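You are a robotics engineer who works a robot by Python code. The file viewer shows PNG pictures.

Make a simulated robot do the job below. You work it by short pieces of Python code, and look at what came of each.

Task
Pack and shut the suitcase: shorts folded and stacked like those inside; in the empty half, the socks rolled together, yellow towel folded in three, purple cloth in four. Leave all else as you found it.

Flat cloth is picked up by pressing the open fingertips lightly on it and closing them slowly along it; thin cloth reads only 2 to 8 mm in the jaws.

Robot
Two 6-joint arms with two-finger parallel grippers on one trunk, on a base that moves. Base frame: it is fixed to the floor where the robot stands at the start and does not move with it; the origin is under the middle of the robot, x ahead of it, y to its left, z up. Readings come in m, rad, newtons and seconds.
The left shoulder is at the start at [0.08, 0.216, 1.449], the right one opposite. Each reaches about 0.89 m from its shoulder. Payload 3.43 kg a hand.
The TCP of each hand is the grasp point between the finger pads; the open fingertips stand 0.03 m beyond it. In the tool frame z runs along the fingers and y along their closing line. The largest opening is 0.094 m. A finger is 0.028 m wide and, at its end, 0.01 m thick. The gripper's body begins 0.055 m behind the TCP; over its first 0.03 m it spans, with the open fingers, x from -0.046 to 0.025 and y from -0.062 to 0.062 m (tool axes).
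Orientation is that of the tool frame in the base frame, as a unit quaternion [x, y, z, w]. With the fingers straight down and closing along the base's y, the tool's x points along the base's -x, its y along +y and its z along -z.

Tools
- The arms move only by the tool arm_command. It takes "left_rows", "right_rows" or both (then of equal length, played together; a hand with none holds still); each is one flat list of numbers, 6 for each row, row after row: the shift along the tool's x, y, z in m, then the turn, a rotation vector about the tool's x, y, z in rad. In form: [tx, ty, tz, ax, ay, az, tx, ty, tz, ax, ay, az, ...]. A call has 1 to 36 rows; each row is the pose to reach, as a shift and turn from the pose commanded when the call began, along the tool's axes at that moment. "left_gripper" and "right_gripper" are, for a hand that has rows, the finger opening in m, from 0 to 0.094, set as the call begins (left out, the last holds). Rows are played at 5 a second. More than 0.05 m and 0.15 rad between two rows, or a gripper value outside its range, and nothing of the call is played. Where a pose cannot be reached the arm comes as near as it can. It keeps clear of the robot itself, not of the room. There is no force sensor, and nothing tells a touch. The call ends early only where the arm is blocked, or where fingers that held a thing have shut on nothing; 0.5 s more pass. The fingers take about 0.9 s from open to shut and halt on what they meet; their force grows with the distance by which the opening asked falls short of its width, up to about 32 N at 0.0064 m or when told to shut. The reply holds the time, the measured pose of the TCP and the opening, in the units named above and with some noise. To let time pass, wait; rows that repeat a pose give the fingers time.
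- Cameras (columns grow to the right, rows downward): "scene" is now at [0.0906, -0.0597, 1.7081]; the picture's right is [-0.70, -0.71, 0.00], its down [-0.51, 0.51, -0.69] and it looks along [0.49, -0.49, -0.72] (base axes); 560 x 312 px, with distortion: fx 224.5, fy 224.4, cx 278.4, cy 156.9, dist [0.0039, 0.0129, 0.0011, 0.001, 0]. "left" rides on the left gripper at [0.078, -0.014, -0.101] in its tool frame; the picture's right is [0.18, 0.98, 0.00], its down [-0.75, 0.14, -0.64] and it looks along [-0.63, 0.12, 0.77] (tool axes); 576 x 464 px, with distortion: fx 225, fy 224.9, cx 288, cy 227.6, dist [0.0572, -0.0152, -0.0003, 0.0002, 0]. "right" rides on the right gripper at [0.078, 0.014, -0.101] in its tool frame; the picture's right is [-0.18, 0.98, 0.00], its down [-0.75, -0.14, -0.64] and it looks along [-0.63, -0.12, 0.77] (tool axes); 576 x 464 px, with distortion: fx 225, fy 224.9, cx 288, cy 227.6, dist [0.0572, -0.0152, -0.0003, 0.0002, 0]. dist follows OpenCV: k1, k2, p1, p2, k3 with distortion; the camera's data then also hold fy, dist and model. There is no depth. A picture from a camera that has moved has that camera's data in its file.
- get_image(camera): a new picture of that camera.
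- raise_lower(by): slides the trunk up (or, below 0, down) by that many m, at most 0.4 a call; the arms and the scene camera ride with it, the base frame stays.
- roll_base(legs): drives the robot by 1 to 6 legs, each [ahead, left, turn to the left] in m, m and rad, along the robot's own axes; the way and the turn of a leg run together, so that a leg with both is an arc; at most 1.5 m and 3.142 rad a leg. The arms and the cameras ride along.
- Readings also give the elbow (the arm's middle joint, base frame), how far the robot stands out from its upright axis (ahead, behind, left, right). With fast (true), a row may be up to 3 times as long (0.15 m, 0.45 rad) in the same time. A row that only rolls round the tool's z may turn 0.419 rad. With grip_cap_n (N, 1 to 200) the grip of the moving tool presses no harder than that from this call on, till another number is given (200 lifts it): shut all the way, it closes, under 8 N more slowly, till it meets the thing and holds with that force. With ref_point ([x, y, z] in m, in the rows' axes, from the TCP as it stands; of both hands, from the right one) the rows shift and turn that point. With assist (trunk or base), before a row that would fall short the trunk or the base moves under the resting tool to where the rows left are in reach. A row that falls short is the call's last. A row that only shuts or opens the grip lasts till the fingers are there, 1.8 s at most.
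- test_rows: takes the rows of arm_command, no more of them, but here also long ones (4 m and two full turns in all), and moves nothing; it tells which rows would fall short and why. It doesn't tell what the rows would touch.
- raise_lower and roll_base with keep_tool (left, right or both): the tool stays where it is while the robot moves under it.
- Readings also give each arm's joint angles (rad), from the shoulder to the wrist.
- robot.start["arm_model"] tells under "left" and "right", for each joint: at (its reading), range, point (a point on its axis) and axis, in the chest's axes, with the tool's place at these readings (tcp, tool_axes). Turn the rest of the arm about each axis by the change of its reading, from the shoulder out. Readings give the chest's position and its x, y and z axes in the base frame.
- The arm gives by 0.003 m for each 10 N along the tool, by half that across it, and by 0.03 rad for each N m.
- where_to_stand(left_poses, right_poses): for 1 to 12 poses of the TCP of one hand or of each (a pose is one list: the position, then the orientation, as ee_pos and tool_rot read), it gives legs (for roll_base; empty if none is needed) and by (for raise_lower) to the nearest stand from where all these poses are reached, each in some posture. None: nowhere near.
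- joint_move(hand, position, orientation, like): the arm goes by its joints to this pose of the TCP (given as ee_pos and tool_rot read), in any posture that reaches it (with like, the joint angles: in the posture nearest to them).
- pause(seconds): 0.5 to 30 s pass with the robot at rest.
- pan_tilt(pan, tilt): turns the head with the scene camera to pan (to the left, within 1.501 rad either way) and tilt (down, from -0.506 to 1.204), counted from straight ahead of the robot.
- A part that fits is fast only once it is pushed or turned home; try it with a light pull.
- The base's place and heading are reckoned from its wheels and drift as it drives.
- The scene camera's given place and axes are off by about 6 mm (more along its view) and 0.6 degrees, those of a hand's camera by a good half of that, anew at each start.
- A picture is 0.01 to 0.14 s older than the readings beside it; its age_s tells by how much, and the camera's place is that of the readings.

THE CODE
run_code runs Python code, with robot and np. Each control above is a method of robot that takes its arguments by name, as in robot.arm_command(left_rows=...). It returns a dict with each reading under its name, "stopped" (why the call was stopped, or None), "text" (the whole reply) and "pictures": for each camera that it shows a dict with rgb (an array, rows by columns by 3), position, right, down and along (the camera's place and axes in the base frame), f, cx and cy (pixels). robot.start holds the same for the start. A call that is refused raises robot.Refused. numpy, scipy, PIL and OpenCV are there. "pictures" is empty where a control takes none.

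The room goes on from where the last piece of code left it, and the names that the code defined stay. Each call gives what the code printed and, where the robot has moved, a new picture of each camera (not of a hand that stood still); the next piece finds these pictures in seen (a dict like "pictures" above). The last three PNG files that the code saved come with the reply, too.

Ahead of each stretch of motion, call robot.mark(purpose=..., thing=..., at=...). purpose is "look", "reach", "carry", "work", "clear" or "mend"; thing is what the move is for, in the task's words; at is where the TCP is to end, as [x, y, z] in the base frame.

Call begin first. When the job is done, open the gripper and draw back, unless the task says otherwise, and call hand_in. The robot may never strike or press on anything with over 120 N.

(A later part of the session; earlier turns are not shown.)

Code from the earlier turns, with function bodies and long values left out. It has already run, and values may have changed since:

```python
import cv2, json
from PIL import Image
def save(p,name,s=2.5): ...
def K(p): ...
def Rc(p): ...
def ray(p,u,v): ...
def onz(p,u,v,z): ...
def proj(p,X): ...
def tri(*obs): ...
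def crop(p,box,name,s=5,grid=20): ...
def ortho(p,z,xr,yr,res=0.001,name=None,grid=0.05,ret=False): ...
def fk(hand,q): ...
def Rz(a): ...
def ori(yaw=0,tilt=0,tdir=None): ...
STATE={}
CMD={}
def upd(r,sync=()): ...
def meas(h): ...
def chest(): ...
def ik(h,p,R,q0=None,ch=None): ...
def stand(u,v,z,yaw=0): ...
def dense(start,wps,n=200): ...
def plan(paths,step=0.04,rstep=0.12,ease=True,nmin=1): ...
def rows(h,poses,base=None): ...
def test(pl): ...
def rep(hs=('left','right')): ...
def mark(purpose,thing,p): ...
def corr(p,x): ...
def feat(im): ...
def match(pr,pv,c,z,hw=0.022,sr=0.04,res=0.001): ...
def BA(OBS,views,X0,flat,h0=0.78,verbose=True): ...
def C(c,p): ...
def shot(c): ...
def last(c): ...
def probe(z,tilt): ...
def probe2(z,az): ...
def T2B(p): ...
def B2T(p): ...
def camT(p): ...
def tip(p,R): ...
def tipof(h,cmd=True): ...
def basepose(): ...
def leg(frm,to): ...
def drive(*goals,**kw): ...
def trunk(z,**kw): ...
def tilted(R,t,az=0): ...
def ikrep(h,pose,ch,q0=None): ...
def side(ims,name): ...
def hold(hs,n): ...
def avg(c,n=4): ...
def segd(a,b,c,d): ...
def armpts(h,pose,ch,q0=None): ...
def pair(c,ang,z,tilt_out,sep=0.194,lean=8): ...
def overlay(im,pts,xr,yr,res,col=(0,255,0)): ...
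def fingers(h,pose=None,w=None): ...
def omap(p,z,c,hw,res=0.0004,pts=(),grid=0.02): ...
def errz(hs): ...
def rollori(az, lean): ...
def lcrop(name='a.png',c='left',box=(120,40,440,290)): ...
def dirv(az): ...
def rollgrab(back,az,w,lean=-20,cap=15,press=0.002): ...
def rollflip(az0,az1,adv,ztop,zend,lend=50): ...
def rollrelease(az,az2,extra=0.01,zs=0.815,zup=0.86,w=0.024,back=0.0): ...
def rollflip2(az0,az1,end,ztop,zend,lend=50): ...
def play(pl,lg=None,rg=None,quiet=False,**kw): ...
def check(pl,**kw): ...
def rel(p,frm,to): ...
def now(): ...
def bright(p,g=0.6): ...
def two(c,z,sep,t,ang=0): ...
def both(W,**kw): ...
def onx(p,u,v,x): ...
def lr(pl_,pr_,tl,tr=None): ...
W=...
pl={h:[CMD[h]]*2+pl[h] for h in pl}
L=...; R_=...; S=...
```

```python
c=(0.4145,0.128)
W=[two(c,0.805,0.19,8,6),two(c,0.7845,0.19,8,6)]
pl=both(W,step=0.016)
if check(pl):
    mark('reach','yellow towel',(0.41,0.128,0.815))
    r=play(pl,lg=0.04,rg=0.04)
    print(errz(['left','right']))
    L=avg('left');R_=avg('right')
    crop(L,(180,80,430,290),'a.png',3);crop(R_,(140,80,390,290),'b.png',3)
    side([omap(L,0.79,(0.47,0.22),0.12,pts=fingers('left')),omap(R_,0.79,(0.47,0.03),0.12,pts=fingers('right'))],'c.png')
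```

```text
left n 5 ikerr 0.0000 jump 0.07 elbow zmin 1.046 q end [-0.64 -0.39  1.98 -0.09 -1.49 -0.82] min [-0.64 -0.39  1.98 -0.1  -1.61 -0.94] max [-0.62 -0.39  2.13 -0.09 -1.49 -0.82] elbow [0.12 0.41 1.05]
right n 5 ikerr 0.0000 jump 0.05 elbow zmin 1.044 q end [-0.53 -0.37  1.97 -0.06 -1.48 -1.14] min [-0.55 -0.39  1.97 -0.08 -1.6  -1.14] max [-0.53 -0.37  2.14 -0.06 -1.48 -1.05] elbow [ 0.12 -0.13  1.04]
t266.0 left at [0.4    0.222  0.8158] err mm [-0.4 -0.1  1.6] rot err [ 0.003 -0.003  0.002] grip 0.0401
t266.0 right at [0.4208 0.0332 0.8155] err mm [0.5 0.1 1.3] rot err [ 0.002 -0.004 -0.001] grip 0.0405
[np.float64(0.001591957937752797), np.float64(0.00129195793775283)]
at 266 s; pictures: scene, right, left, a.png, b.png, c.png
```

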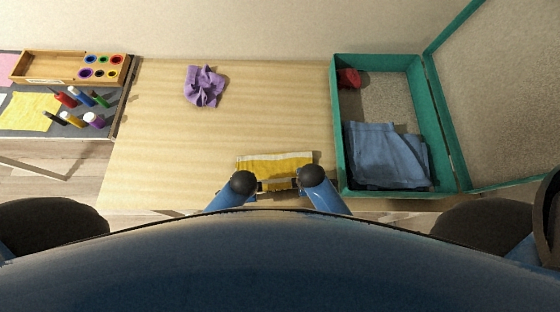

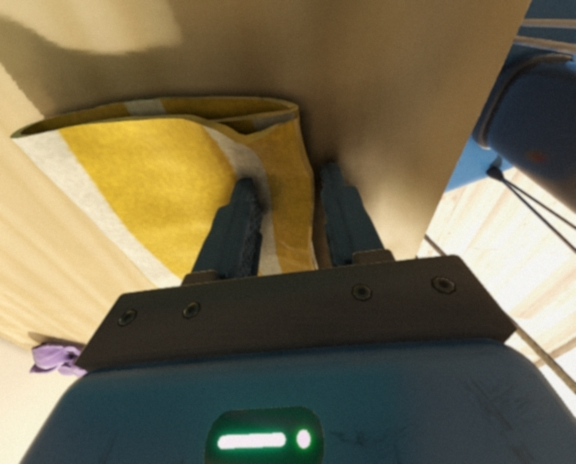

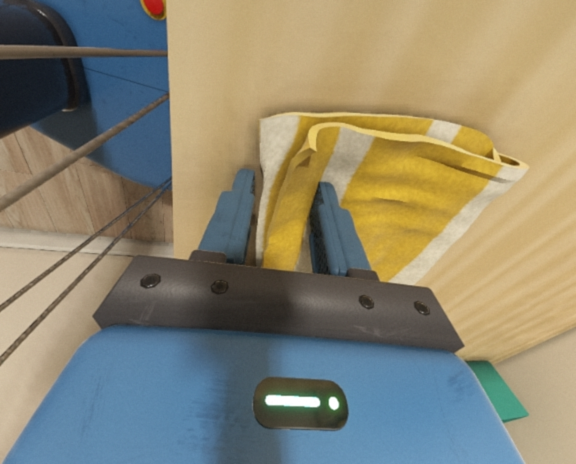

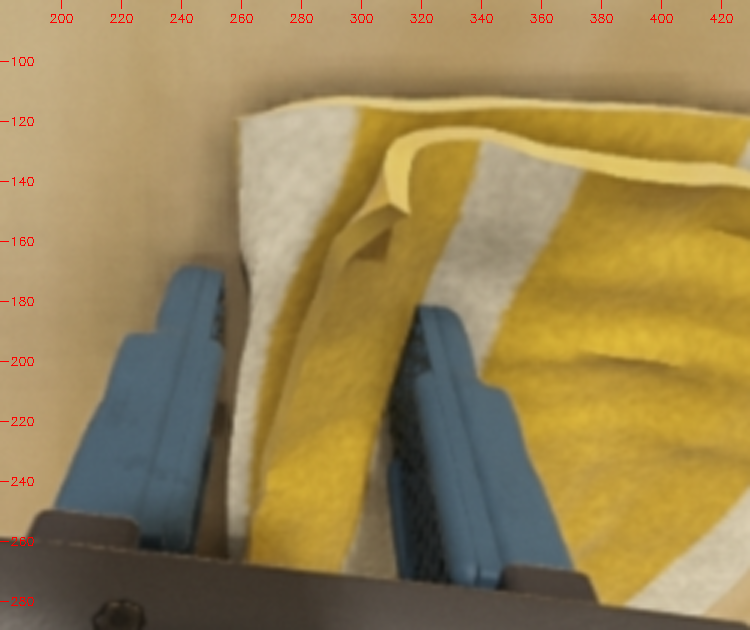

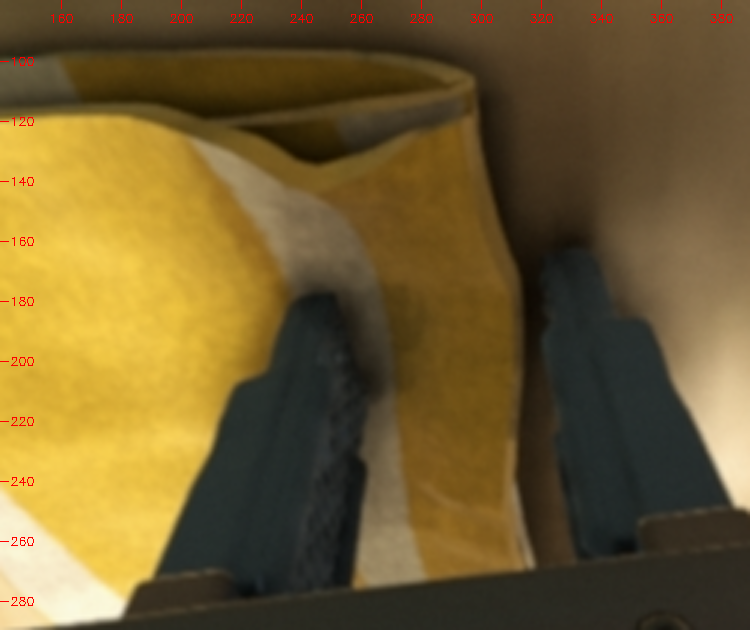

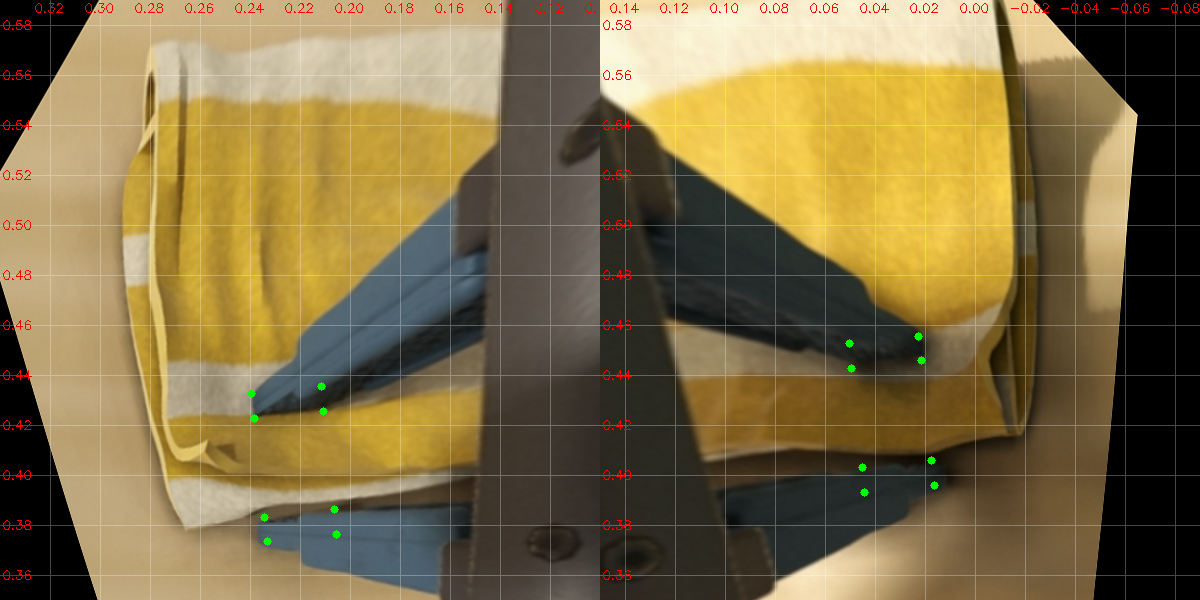

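```python
r=play(hold(['left','right'],1),lg=0,rg=0,grip_cap_n=28)
L=avg('left');R_=avg('right')
crop(L,(180,80,430,290),'a.png',3);crop(R_,(140,80,390,290),'b.png',3)
for zz in (1.30,1.35,1.395):
  print(zz)
  for pose in (two((0.87,-0.29),0.97,0.19,15,0),two((0.72,-0.29),0.795,0.19,5,0),two((0.55,-0.29),1.10,0.19,30,0)):
    ikrep('left',pose[0],stand(0.14,-0.21,zz,0));ikrep('right',pose[1],stand(0.14,-0.21,zz,0))
```

```text
t267.9 left at [0.4006 0.2206 0.8182] err mm [ 0.2 -1.5  4. ] rot err [-0.004 -0.013 -0.006] grip 0.0104
t267.9 right at [0.4219 0.0338 0.8176] err mm [1.6 0.7 3.4] rot err [ 0.006 -0.006  0.002] grip 0.0109
1.3
left [ 0.86 -0.19  1.  ] err 0.0000 [-0.33  0.94  1.01 -0.08 -1.7  -1.26] elbow [ 0.52 -0.1   1.12]
right [ 0.86 -0.38  1.  ] err 0.0000 [-0.07  0.83  1.22 -0.02 -1.79 -1.51] elbow [ 0.51 -0.41  1.08]
left [ 0.72 -0.19  0.82] err 0.0000 [-0.4   0.49  1.3  -0.03 -1.71 -1.18] elbow [ 0.41 -0.07  1.  ]
right [ 0.72 -0.38  0.82] err 0.0000 [-0.08  0.37  1.48 -0.01 -1.77 -1.49] elbow [ 0.39 -0.41  0.98]
left [ 0.54 -0.19  1.13] err 0.0925 [-0.77  0.18  2.51 -0.48 -2.01 -1.18] elbow [ 0.29 -0.06  0.95]
right [ 0.54 -0.38  1.13] err 0.1066 [-0.2   0.11  2.57 -0.14 -2.01 -1.47] elbow [ 0.29 -0.41  0.94]
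1.35
left [ 0.86 -0.19  1.  ] err 0.0000 [-0.33  0.9   0.93 -0.08 -1.58 -1.25] elbow [ 0.51 -0.09  1.15]
right [ 0.86 -0.38  1.  ] err 0.0000 [-0.07  0.78  1.16 -0.02 -1.67 -1.51] elbow [ 0.5  -0.41  1.12]
left [ 0.72 -0.19  0.82] err 0.0000 [-0.4   0.48  1.15 -0.03 -1.55 -1.18] elbow [ 0.41 -0.07  1.05]
right [ 0.72 -0.38  0.82] err 0.0000 [-0.08  0.36  1.34 -0.01 -1.62 -1.49] elbow [ 0.38 -0.41  1.02]
left [ 0.54 -0.19  1.13] err 0.0611 [-0.75  0.12  2.48 -0.44 -2.01 -1.14] elbow [ 0.28 -0.05  1.  ]
right [ 0.54 -0.38  1.13] err 0.0707 [-0.19  0.04  2.57 -0.13 -2.01 -1.46] elbow [ 0.27 -0.42  0.99]
1.395
left [ 0.86 -0.19  1.  ] err 0.0000 [-0.33  0.88  0.82 -0.08 -1.45 -1.24] elbow [ 0.51 -0.09  1.19]
right [ 0.86 -0.38  1.  ] err 0.0000 [-0.07  0.75  1.07 -0.02 -1.56 -1.5 ] elbow [ 0.49 -0.41  1.16]
left [ 0.72 -0.19  0.82] err 0.0000 [-0.4   0.5   0.97 -0.03 -1.4  -1.17] elbow [ 0.41 -0.07  1.1 ]
right [ 0.72 -0.38  0.82] err 0.0000 [-0.08  0.37  1.19 -0.01 -1.47 -1.49] elbow [ 0.38 -0.41  1.07]
left [ 0.54 -0.19  1.13] err 0.0324 [-0.75  0.09  2.44 -0.41 -2.01 -1.1 ] elbow [ 0.27 -0.04  1.04]
right [ 0.54 -0.38  1.13] err 0.0378 [-0.19 -0.02  2.57 -0.11 -2.01 -1.45] elbow [ 0.25 -0.42  1.03]
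at 268 s; pictures: scene, right, left, a.png, b.png
```

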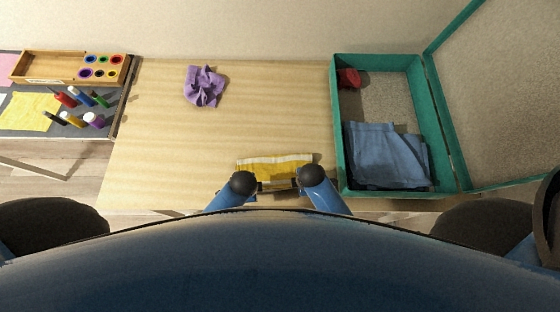

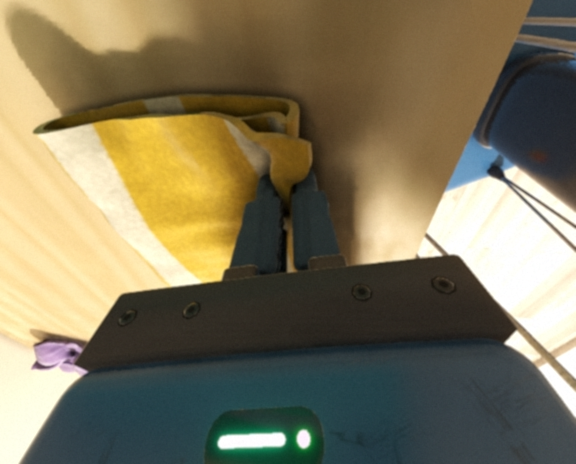

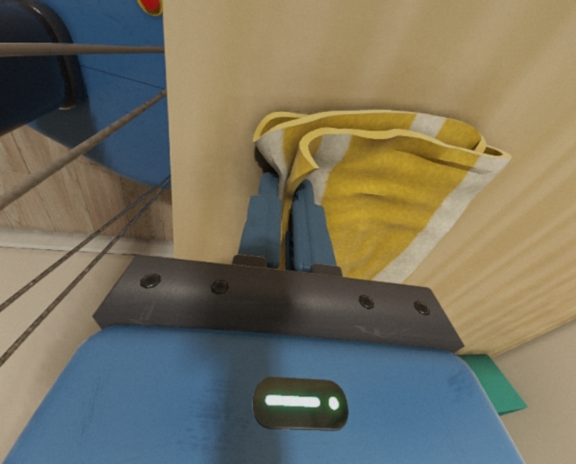

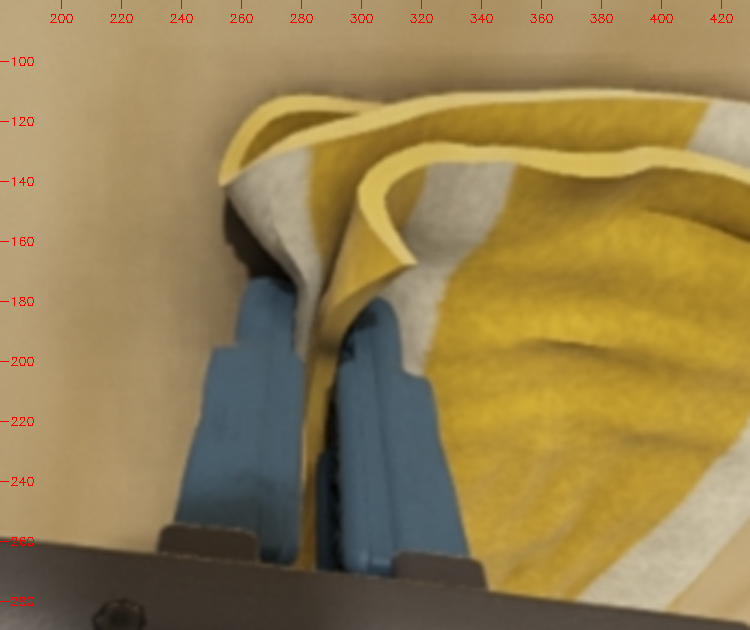

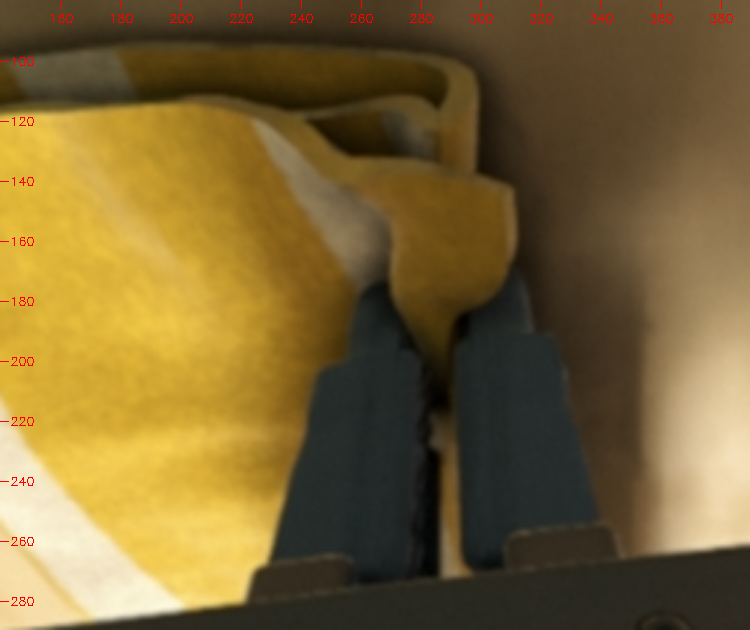

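```python
W=[two((0.425,0.128),0.83,0.19,9,6),two((0.48,0.122),0.92,0.19,14,5),two((0.56,0.10),1.0,0.19,22,3),two((0.66,0.075),1.06,0.19,26,1),two((0.76,0.053),1.08,0.19,26,0)]
pl=both(W,step=0.035)
if check(pl):
    mark('carry','yellow towel',(0.75,0.053,1.107))
    r=play(pl)
    L=avg('left');R_=avg('right');S=avg('scene')
    crop(L,(170,60,420,290),'a.png',3);crop(R_,(150,60,400,290),'b.png',3)
    crop(S,(200,40,480,220),'c.png',4)
```

```text
left n 16 ikerr 0.0000 jump 0.12 elbow zmin 1.031 q end [-0.41  0.59  1.67 -0.18 -1.84 -1.25] min [-0.64 -0.39  1.67 -0.23 -1.99 -1.25] max [-0.41  0.59  2.29 -0.1  -1.55 -0.83] elbow [0.41 0.25 1.12]
right n 16 ikerr 0.0000 jump 0.10 elbow zmin 1.031 q end [-0.09  0.5   1.84 -0.04 -1.89 -1.5 ] min [-0.53 -0.37  1.84 -0.1  -1.99 -1.5 ] max [-0.09  0.5   2.33 -0.04 -1.53 -1.15] elbow [ 0.41 -0.06  1.1 ]
t271.6 left at [0.7468 0.1472 1.1063] err mm [-0.  -0.8 -0.7] rot err [-0.002  0.005  0.001] grip 0.007
t271.6 right at [ 0.7472 -0.0424  1.1064] err mm [ 0.3 -0.4 -0.6] rot err [0.004 0.    0.004] grip 0.0087
at 275 s; pictures: scene, right, left, a.png, b.png, c.png
```

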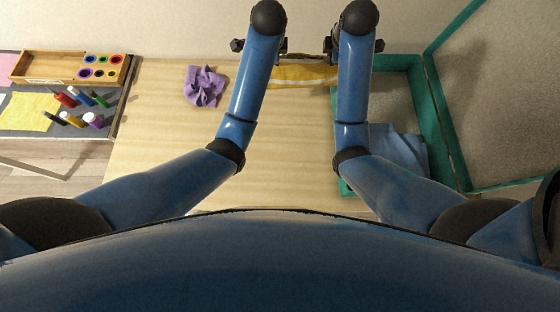

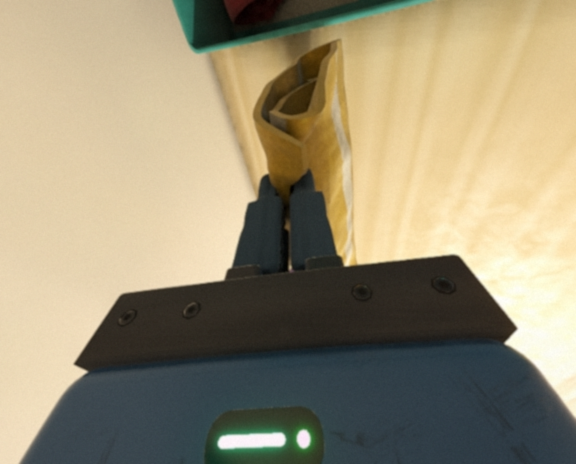

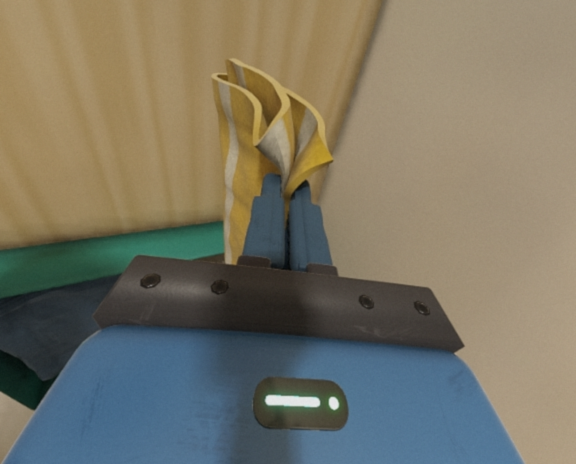

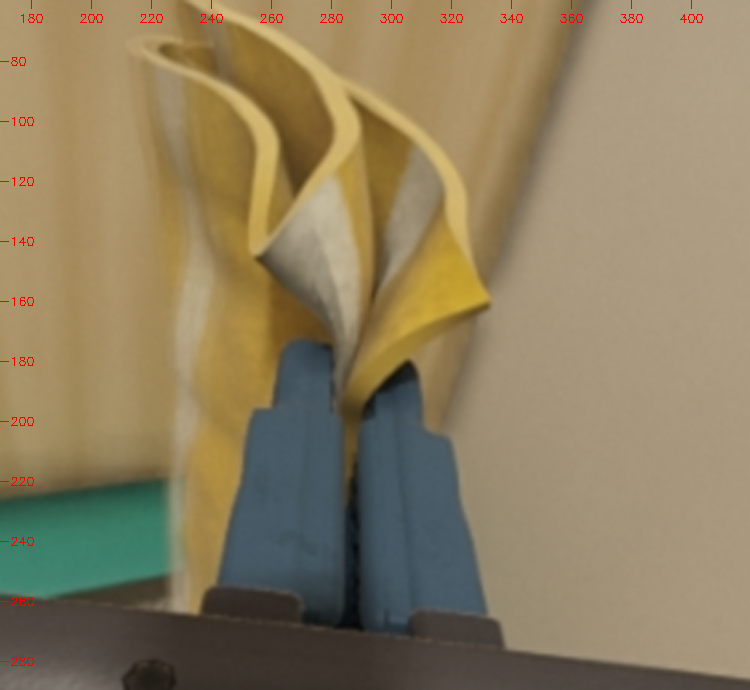

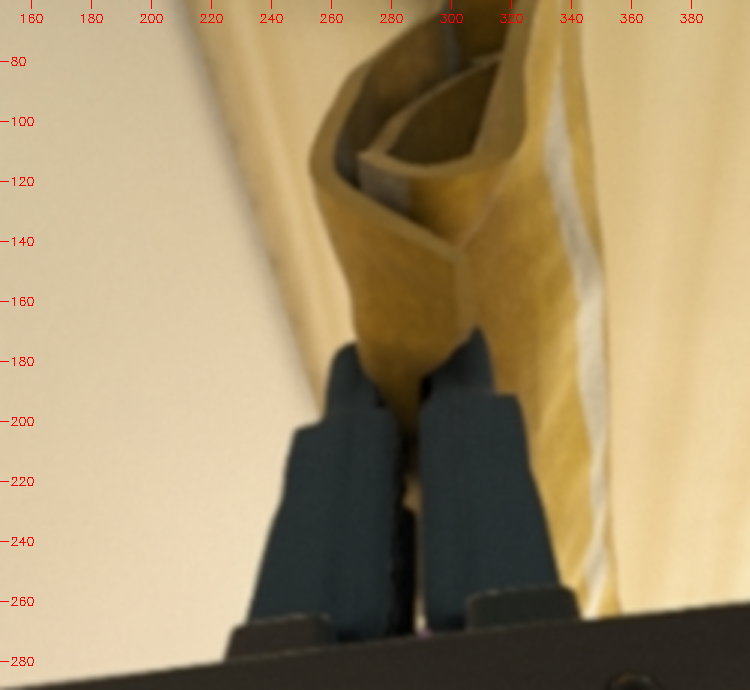

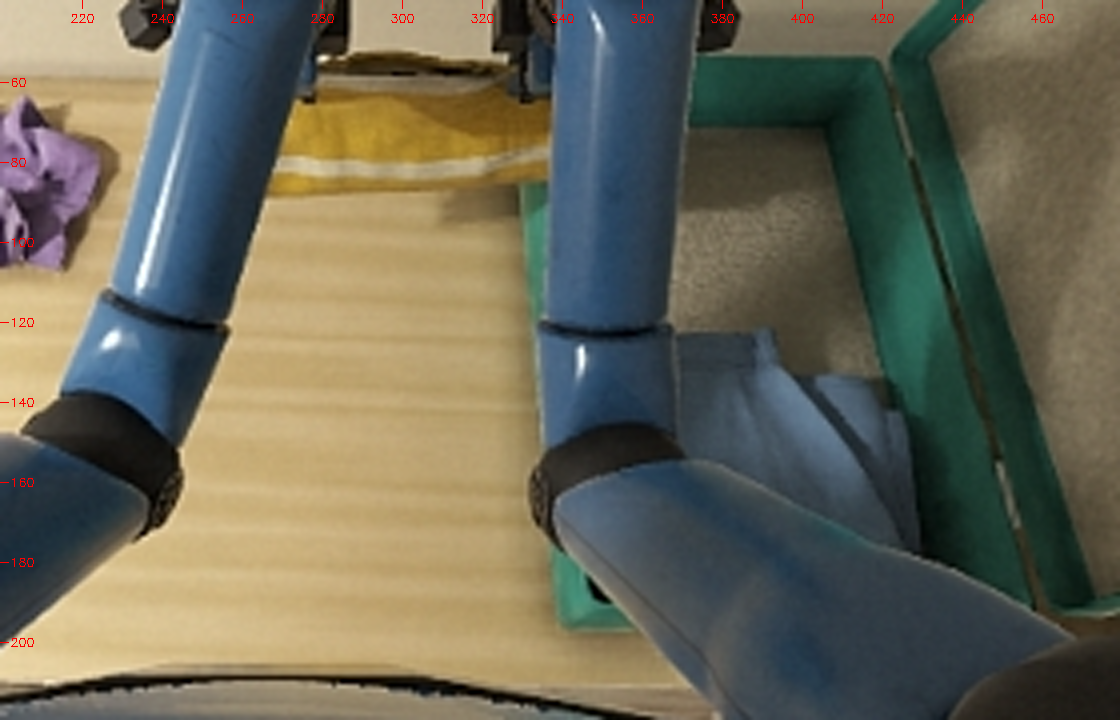

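```python
mark('carry','yellow towel',(0.77,-0.29,1.107))
r=drive((0.14,-0.21,0))
print(tipof('left'),tipof('right'),STATE['left_grip_width'],STATE['right_grip_width'])
L=avg('left');R_=avg('right');S=avg('scene')
side([L['rgb'],R_['rgb']],'a.png')
crop(S,(200,20,480,220),'c.png',4)
side([ortho(L,0.885,(0.6,1.05),(-0.3,0.0),res=0.001),ortho(R_,0.885,(0.6,1.05),(-0.6,-0.3),res=0.001),ortho(S,0.885,(0.6,1.05),(-0.6,0),res=0.001)],'b.png')
```

```text
base [ 0.137 -0.2  ] 0.5 stopped None
[ 0.776  -0.1883  1.0795] [ 0.7761 -0.3773  1.0803] 0.007 0.0087
at 277 s; pictures: scene, right, left, a.png, c.png, b.png
```

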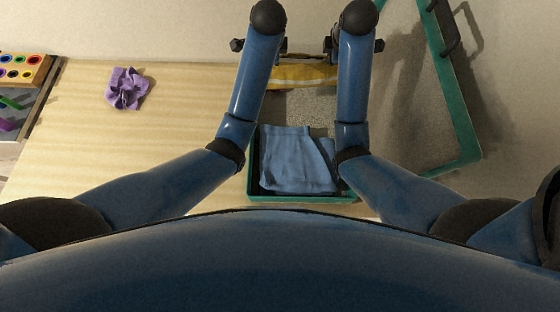

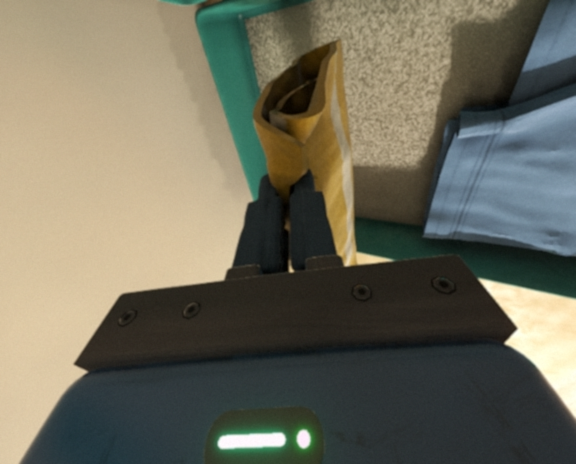

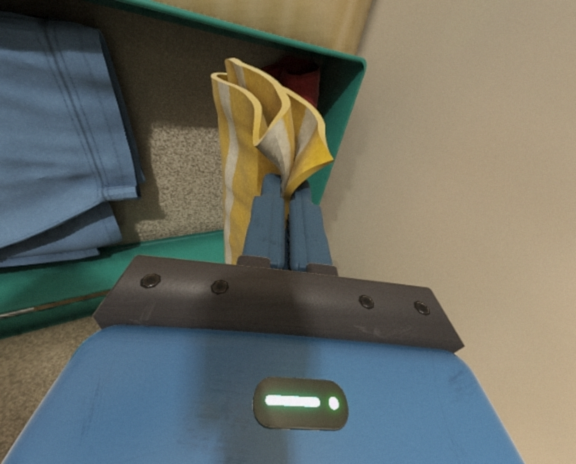

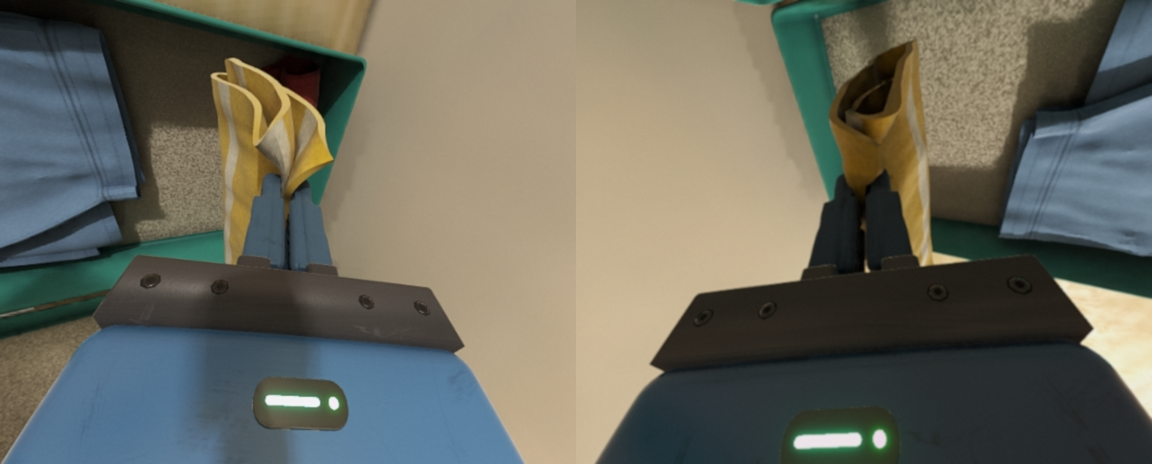

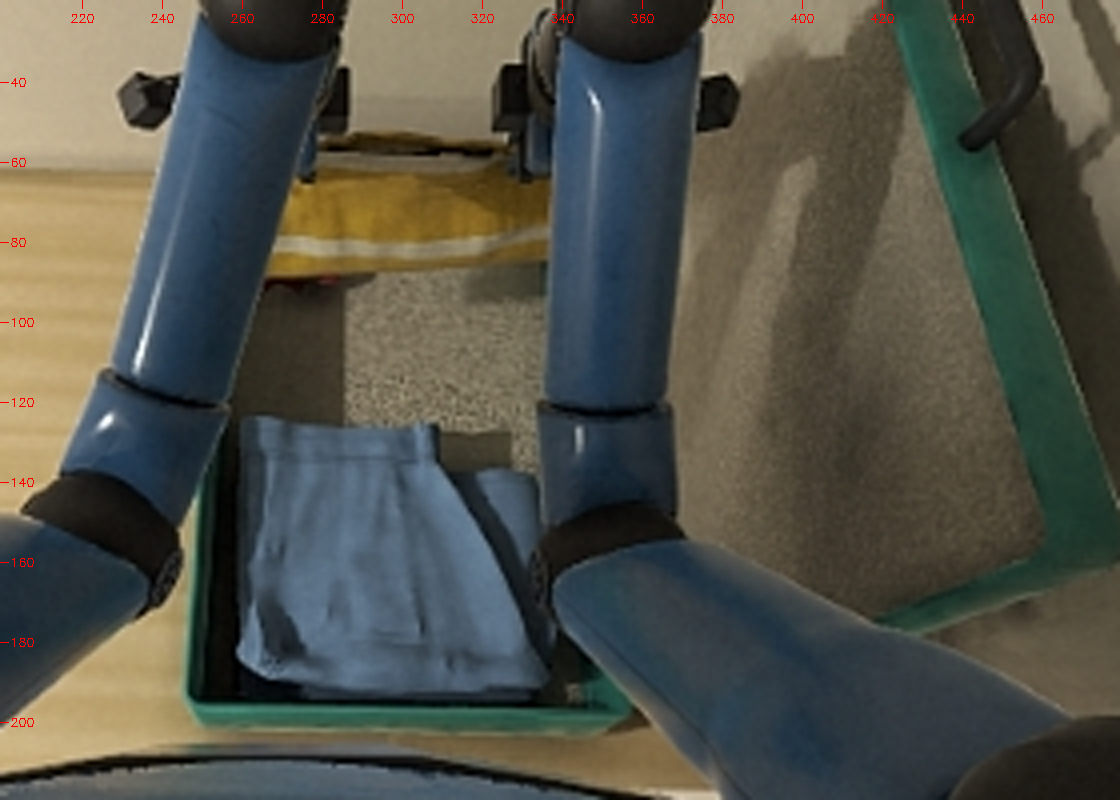

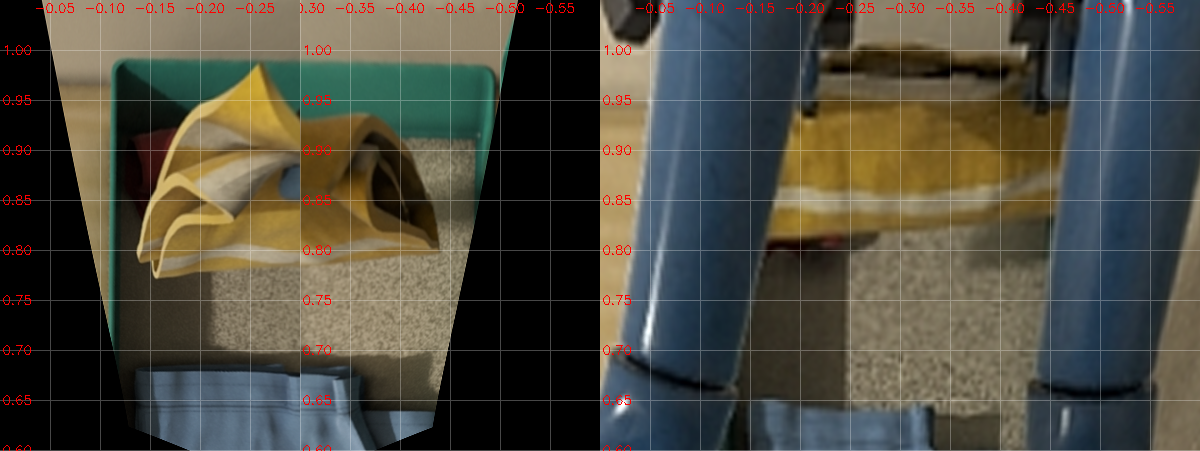

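```python
vv=-0.292
W=[two((0.835,vv+0.003),1.035,0.189,23,0),two((0.866,vv),0.975,0.189,20,0),two((0.866,vv),0.938,0.189,19,0)]
pl=both(W,step=0.025)
if check(pl):
    mark('carry','yellow towel',(0.725,vv,0.83))
    r=play(pl)
    L=avg('left');R_=avg('right');S=avg('scene')
    side([L['rgb'],R_['rgb']],'a.png')
    crop(S,(200,20,480,220),'c.png',4)
    side([ortho(L,0.79,(0.6,1.05),(-0.3,0.0),res=0.001),ortho(R_,0.79,(0.6,1.05),(-0.6,-0.3),res=0.001),ortho(S,0.79,(0.6,1.05),(-0.6,0),res=0.001)],'b.png')
```

```text
left n 9 ikerr 0.0000 jump 0.13 elbow zmin 1.120 q end [-0.35  0.83  0.81 -0.12 -1.32 -1.21] min [-0.41  0.61  0.81 -0.18 -1.81 -1.24] max [-0.35  0.83  1.62 -0.12 -1.32 -1.21] elbow [ 0.49 -0.09  1.18]
right n 9 ikerr 0.0000 jump 0.11 elbow zmin 1.099 q end [-0.05  0.67  1.09 -0.02 -1.43 -1.52] min [-0.08  0.52  1.09 -0.03 -1.87 -1.52] max [-0.05  0.67  1.79 -0.02 -1.43 -1.5 ] elbow [ 0.47 -0.4   1.14]
t279.6 left at [ 0.8568 -0.1997  0.966 ] err mm [ 0.6 -2.2 -0.4] rot err [ 0.003 -0.009  0.005] grip 0.007
t279.6 right at [ 0.8561 -0.3883  0.9652] err mm [-0.1 -1.8 -1.2] rot err [-0.    -0.002  0.004] grip 0.0087
at 281 s; pictures: scene, right, left, a.png, c.png, b.png
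```

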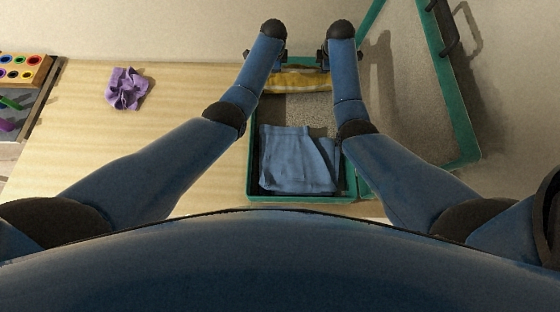

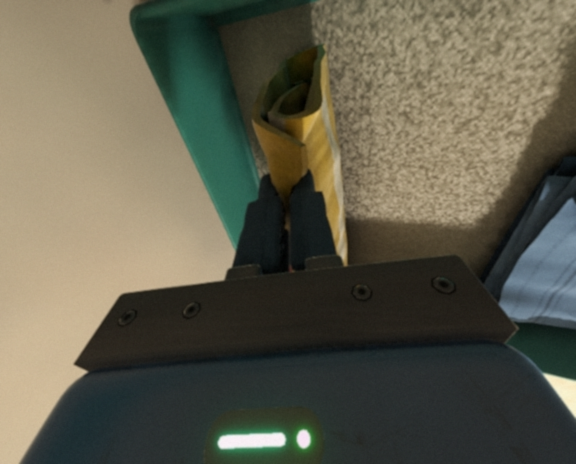

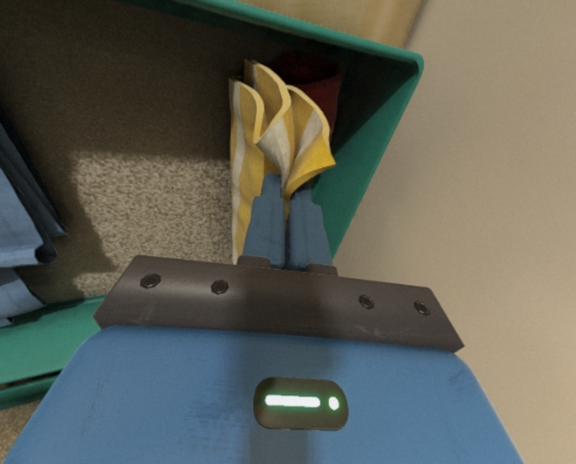

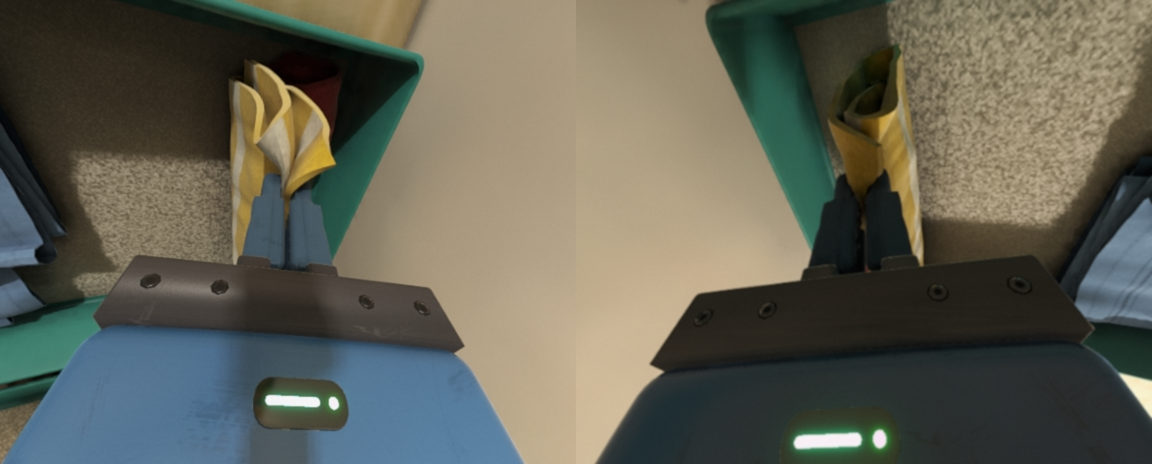

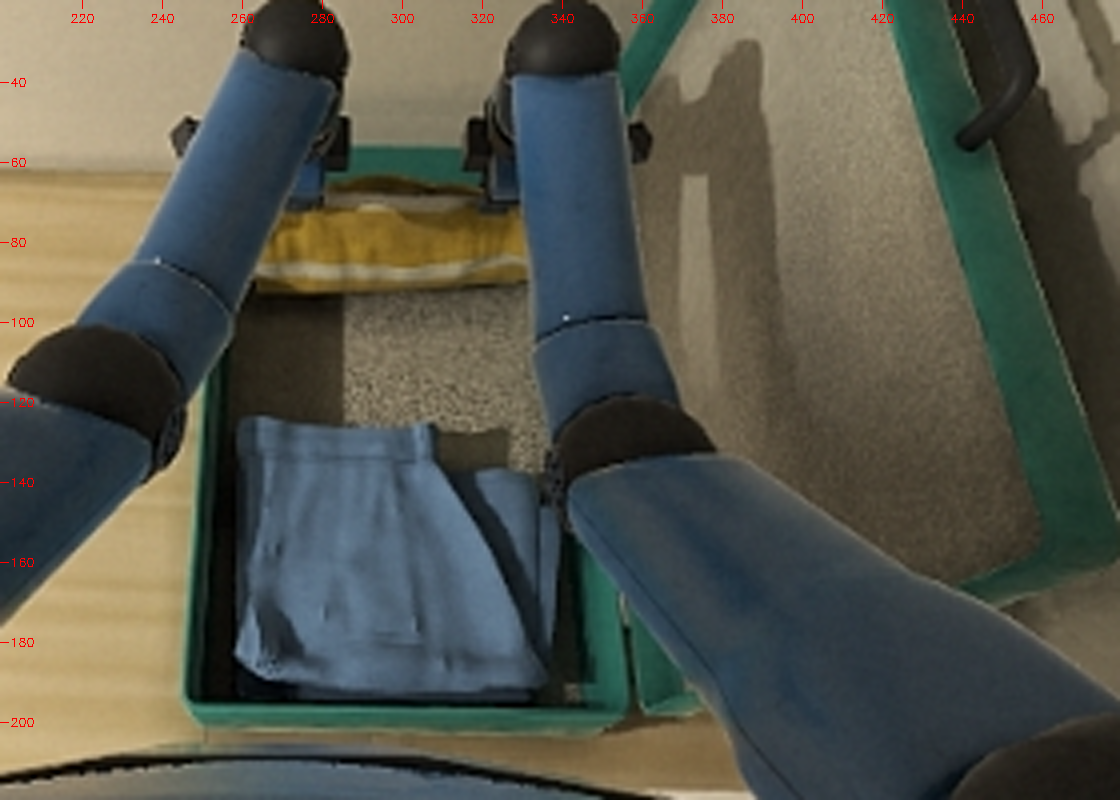

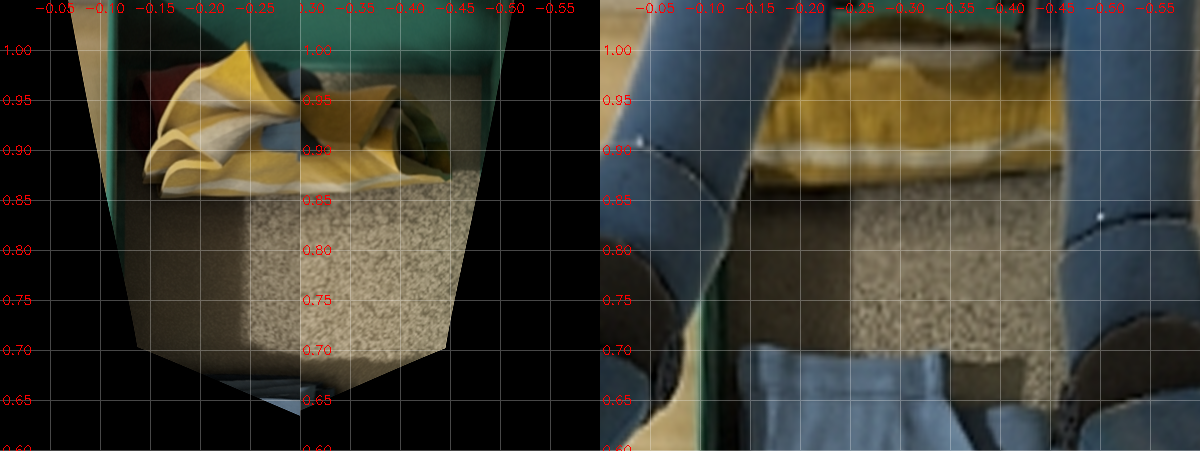

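```python
W=[two((0.835,vv),0.925,0.189,18,0),two((0.79,vv),0.885,0.189,15,0),two((0.748,vv),0.84,0.189,12,0),two((0.722,vv),0.803,0.189,10,0)]
pl=both(W,step=0.025)
if check(pl):
    r=play(pl)
    L=avg('left');R_=avg('right');S=avg('scene')
    side([L['rgb'],R_['rgb']],'a.png')
    crop(S,(200,20,480,220),'c.png',4)
    side([ortho(L,0.80,(0.6,1.05),(-0.3,0.0),res=0.001),ortho(R_,0.80,(0.6,1.05),(-0.6,-0.3),res=0.001),ortho(S,0.80,(0.6,1.05),(-0.6,0),res=0.001)],'b.png')
```

```text
left n 10 ikerr 0.0000 jump 0.10 elbow zmin 1.087 q end [-0.42  0.46  1.06 -0.07 -1.36 -1.14] min [-0.42  0.46  0.89 -0.11 -1.43 -1.21] max [-0.36  0.77  1.11 -0.07 -1.36 -1.14] elbow [ 0.39 -0.07  1.09]
right n 10 ikerr 0.0000 jump 0.08 elbow zmin 1.062 q end [-0.07  0.31  1.29 -0.01 -1.43 -1.5 ] min [-0.07  0.31  1.15 -0.02 -1.51 -1.51] max [-0.06  0.63  1.33 -0.01 -1.43 -1.5 ] elbow [ 0.36 -0.41  1.06]
t283.5 left at [ 0.7172 -0.1991  0.8334] err mm [ 0.4 -1.6  0.9] rot err [ 0.002 -0.004  0.002] grip 0.007
t283.5 right at [ 0.7165 -0.3881  0.8327] err mm [-0.3 -1.6  0.2] rot err [ 0.002 -0.004  0.002] grip 0.0087
at 283 s; pictures: scene, right, left, a.png, c.png, b.png
```

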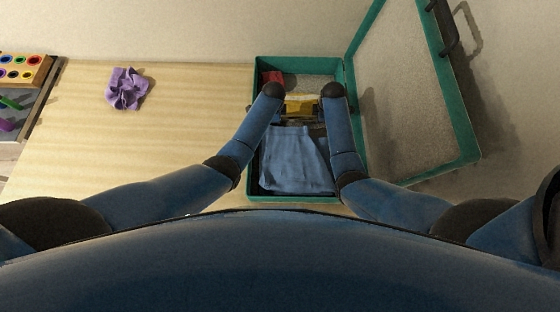

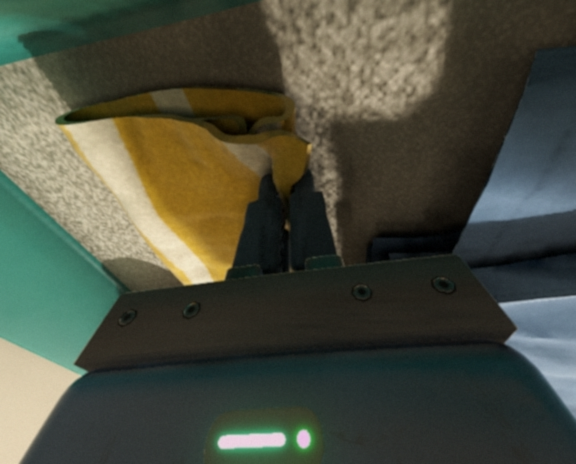

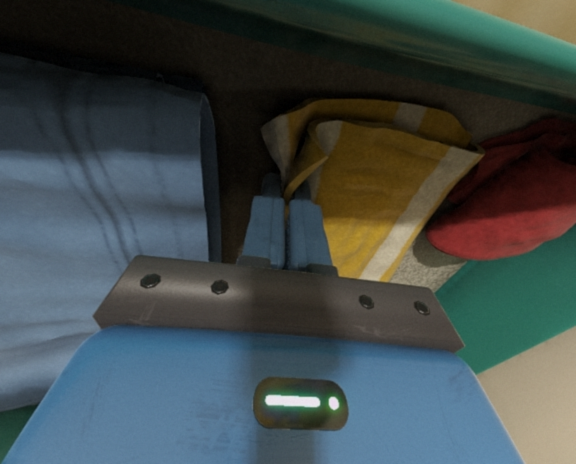

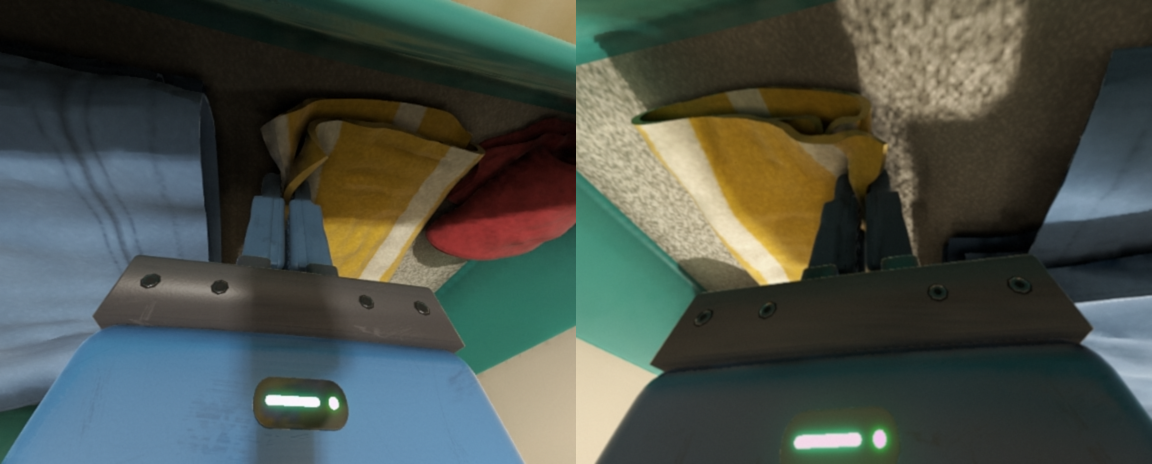

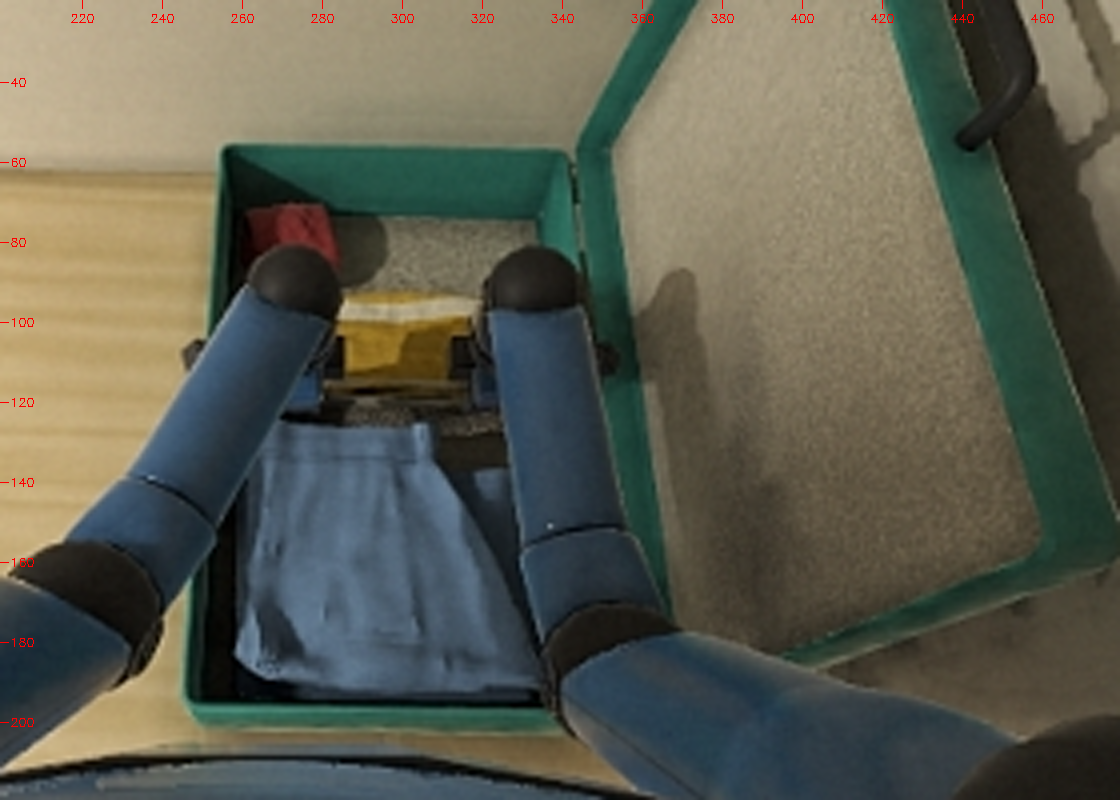

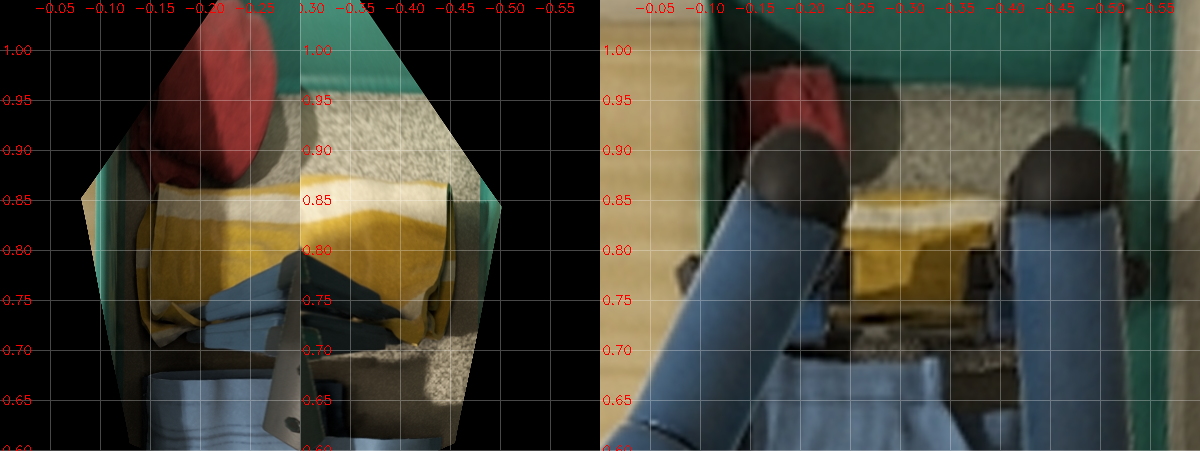

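```python
W=[two((0.716,vv),0.806,0.189,6,0),two((0.709,vv),0.812,0.189,3,0),two((0.712,vv),0.84,0.189,4,0),two((0.725,vv),0.90,0.189,10,0)]
pl=both(W,step=0.016,rstep=0.06)
pl={h:[CMD[h]]*2+pl[h] for h in pl}
if check(pl):
    mark('clear','yellow towel',(0.72,vv,0.93))
    r=play(pl,lg=0.028,rg=0.028)
    L=avg('left');R_=avg('right');S=avg('scene')
    side([L['rgb'],R_['rgb']],'a.png')
    side([ortho(L,0.80,(0.62,0.95),(-0.35,-0.08),res=0.0005),ortho(R_,0.80,(0.62,0.95),(-0.52,-0.25),res=0.0005)],'b.png')
    crop(S,(90,50,170,120),'c.png',10)
```

```text
left n 11 ikerr 0.0000 jump 0.06 elbow zmin 1.087 q end [-0.42  0.46  1.36 -0.07 -1.66 -1.16] min [-0.42  0.46  1.03 -0.07 -1.66 -1.16] max [-0.41  0.5   1.36 -0.02 -1.36 -1.14] elbow [ 0.39 -0.07  1.09]
right n 11 ikerr 0.0000 jump 0.07 elbow zmin 1.062 q end [-0.07  0.34  1.55 -0.01 -1.72 -1.5 ] min [-0.07  0.31  1.26 -0.01 -1.72 -1.5 ] max [-0.07  0.36  1.55 -0.   -1.43 -1.5 ] elbow [ 0.37 -0.41  1.07]
t286.5 left at [ 0.7199 -0.1991  0.9298] err mm [ 0.1 -1.6  0.3] rot err [ 0.007 -0.001  0.001] grip 0.0279
t286.5 right at [ 0.7202 -0.3885  0.9288] err mm [ 0.4 -2.  -0.7] rot err [ 0.001 -0.    -0.001] grip 0.0275
at 286 s; pictures: scene, right, left, a.png, b.png, c.png
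```

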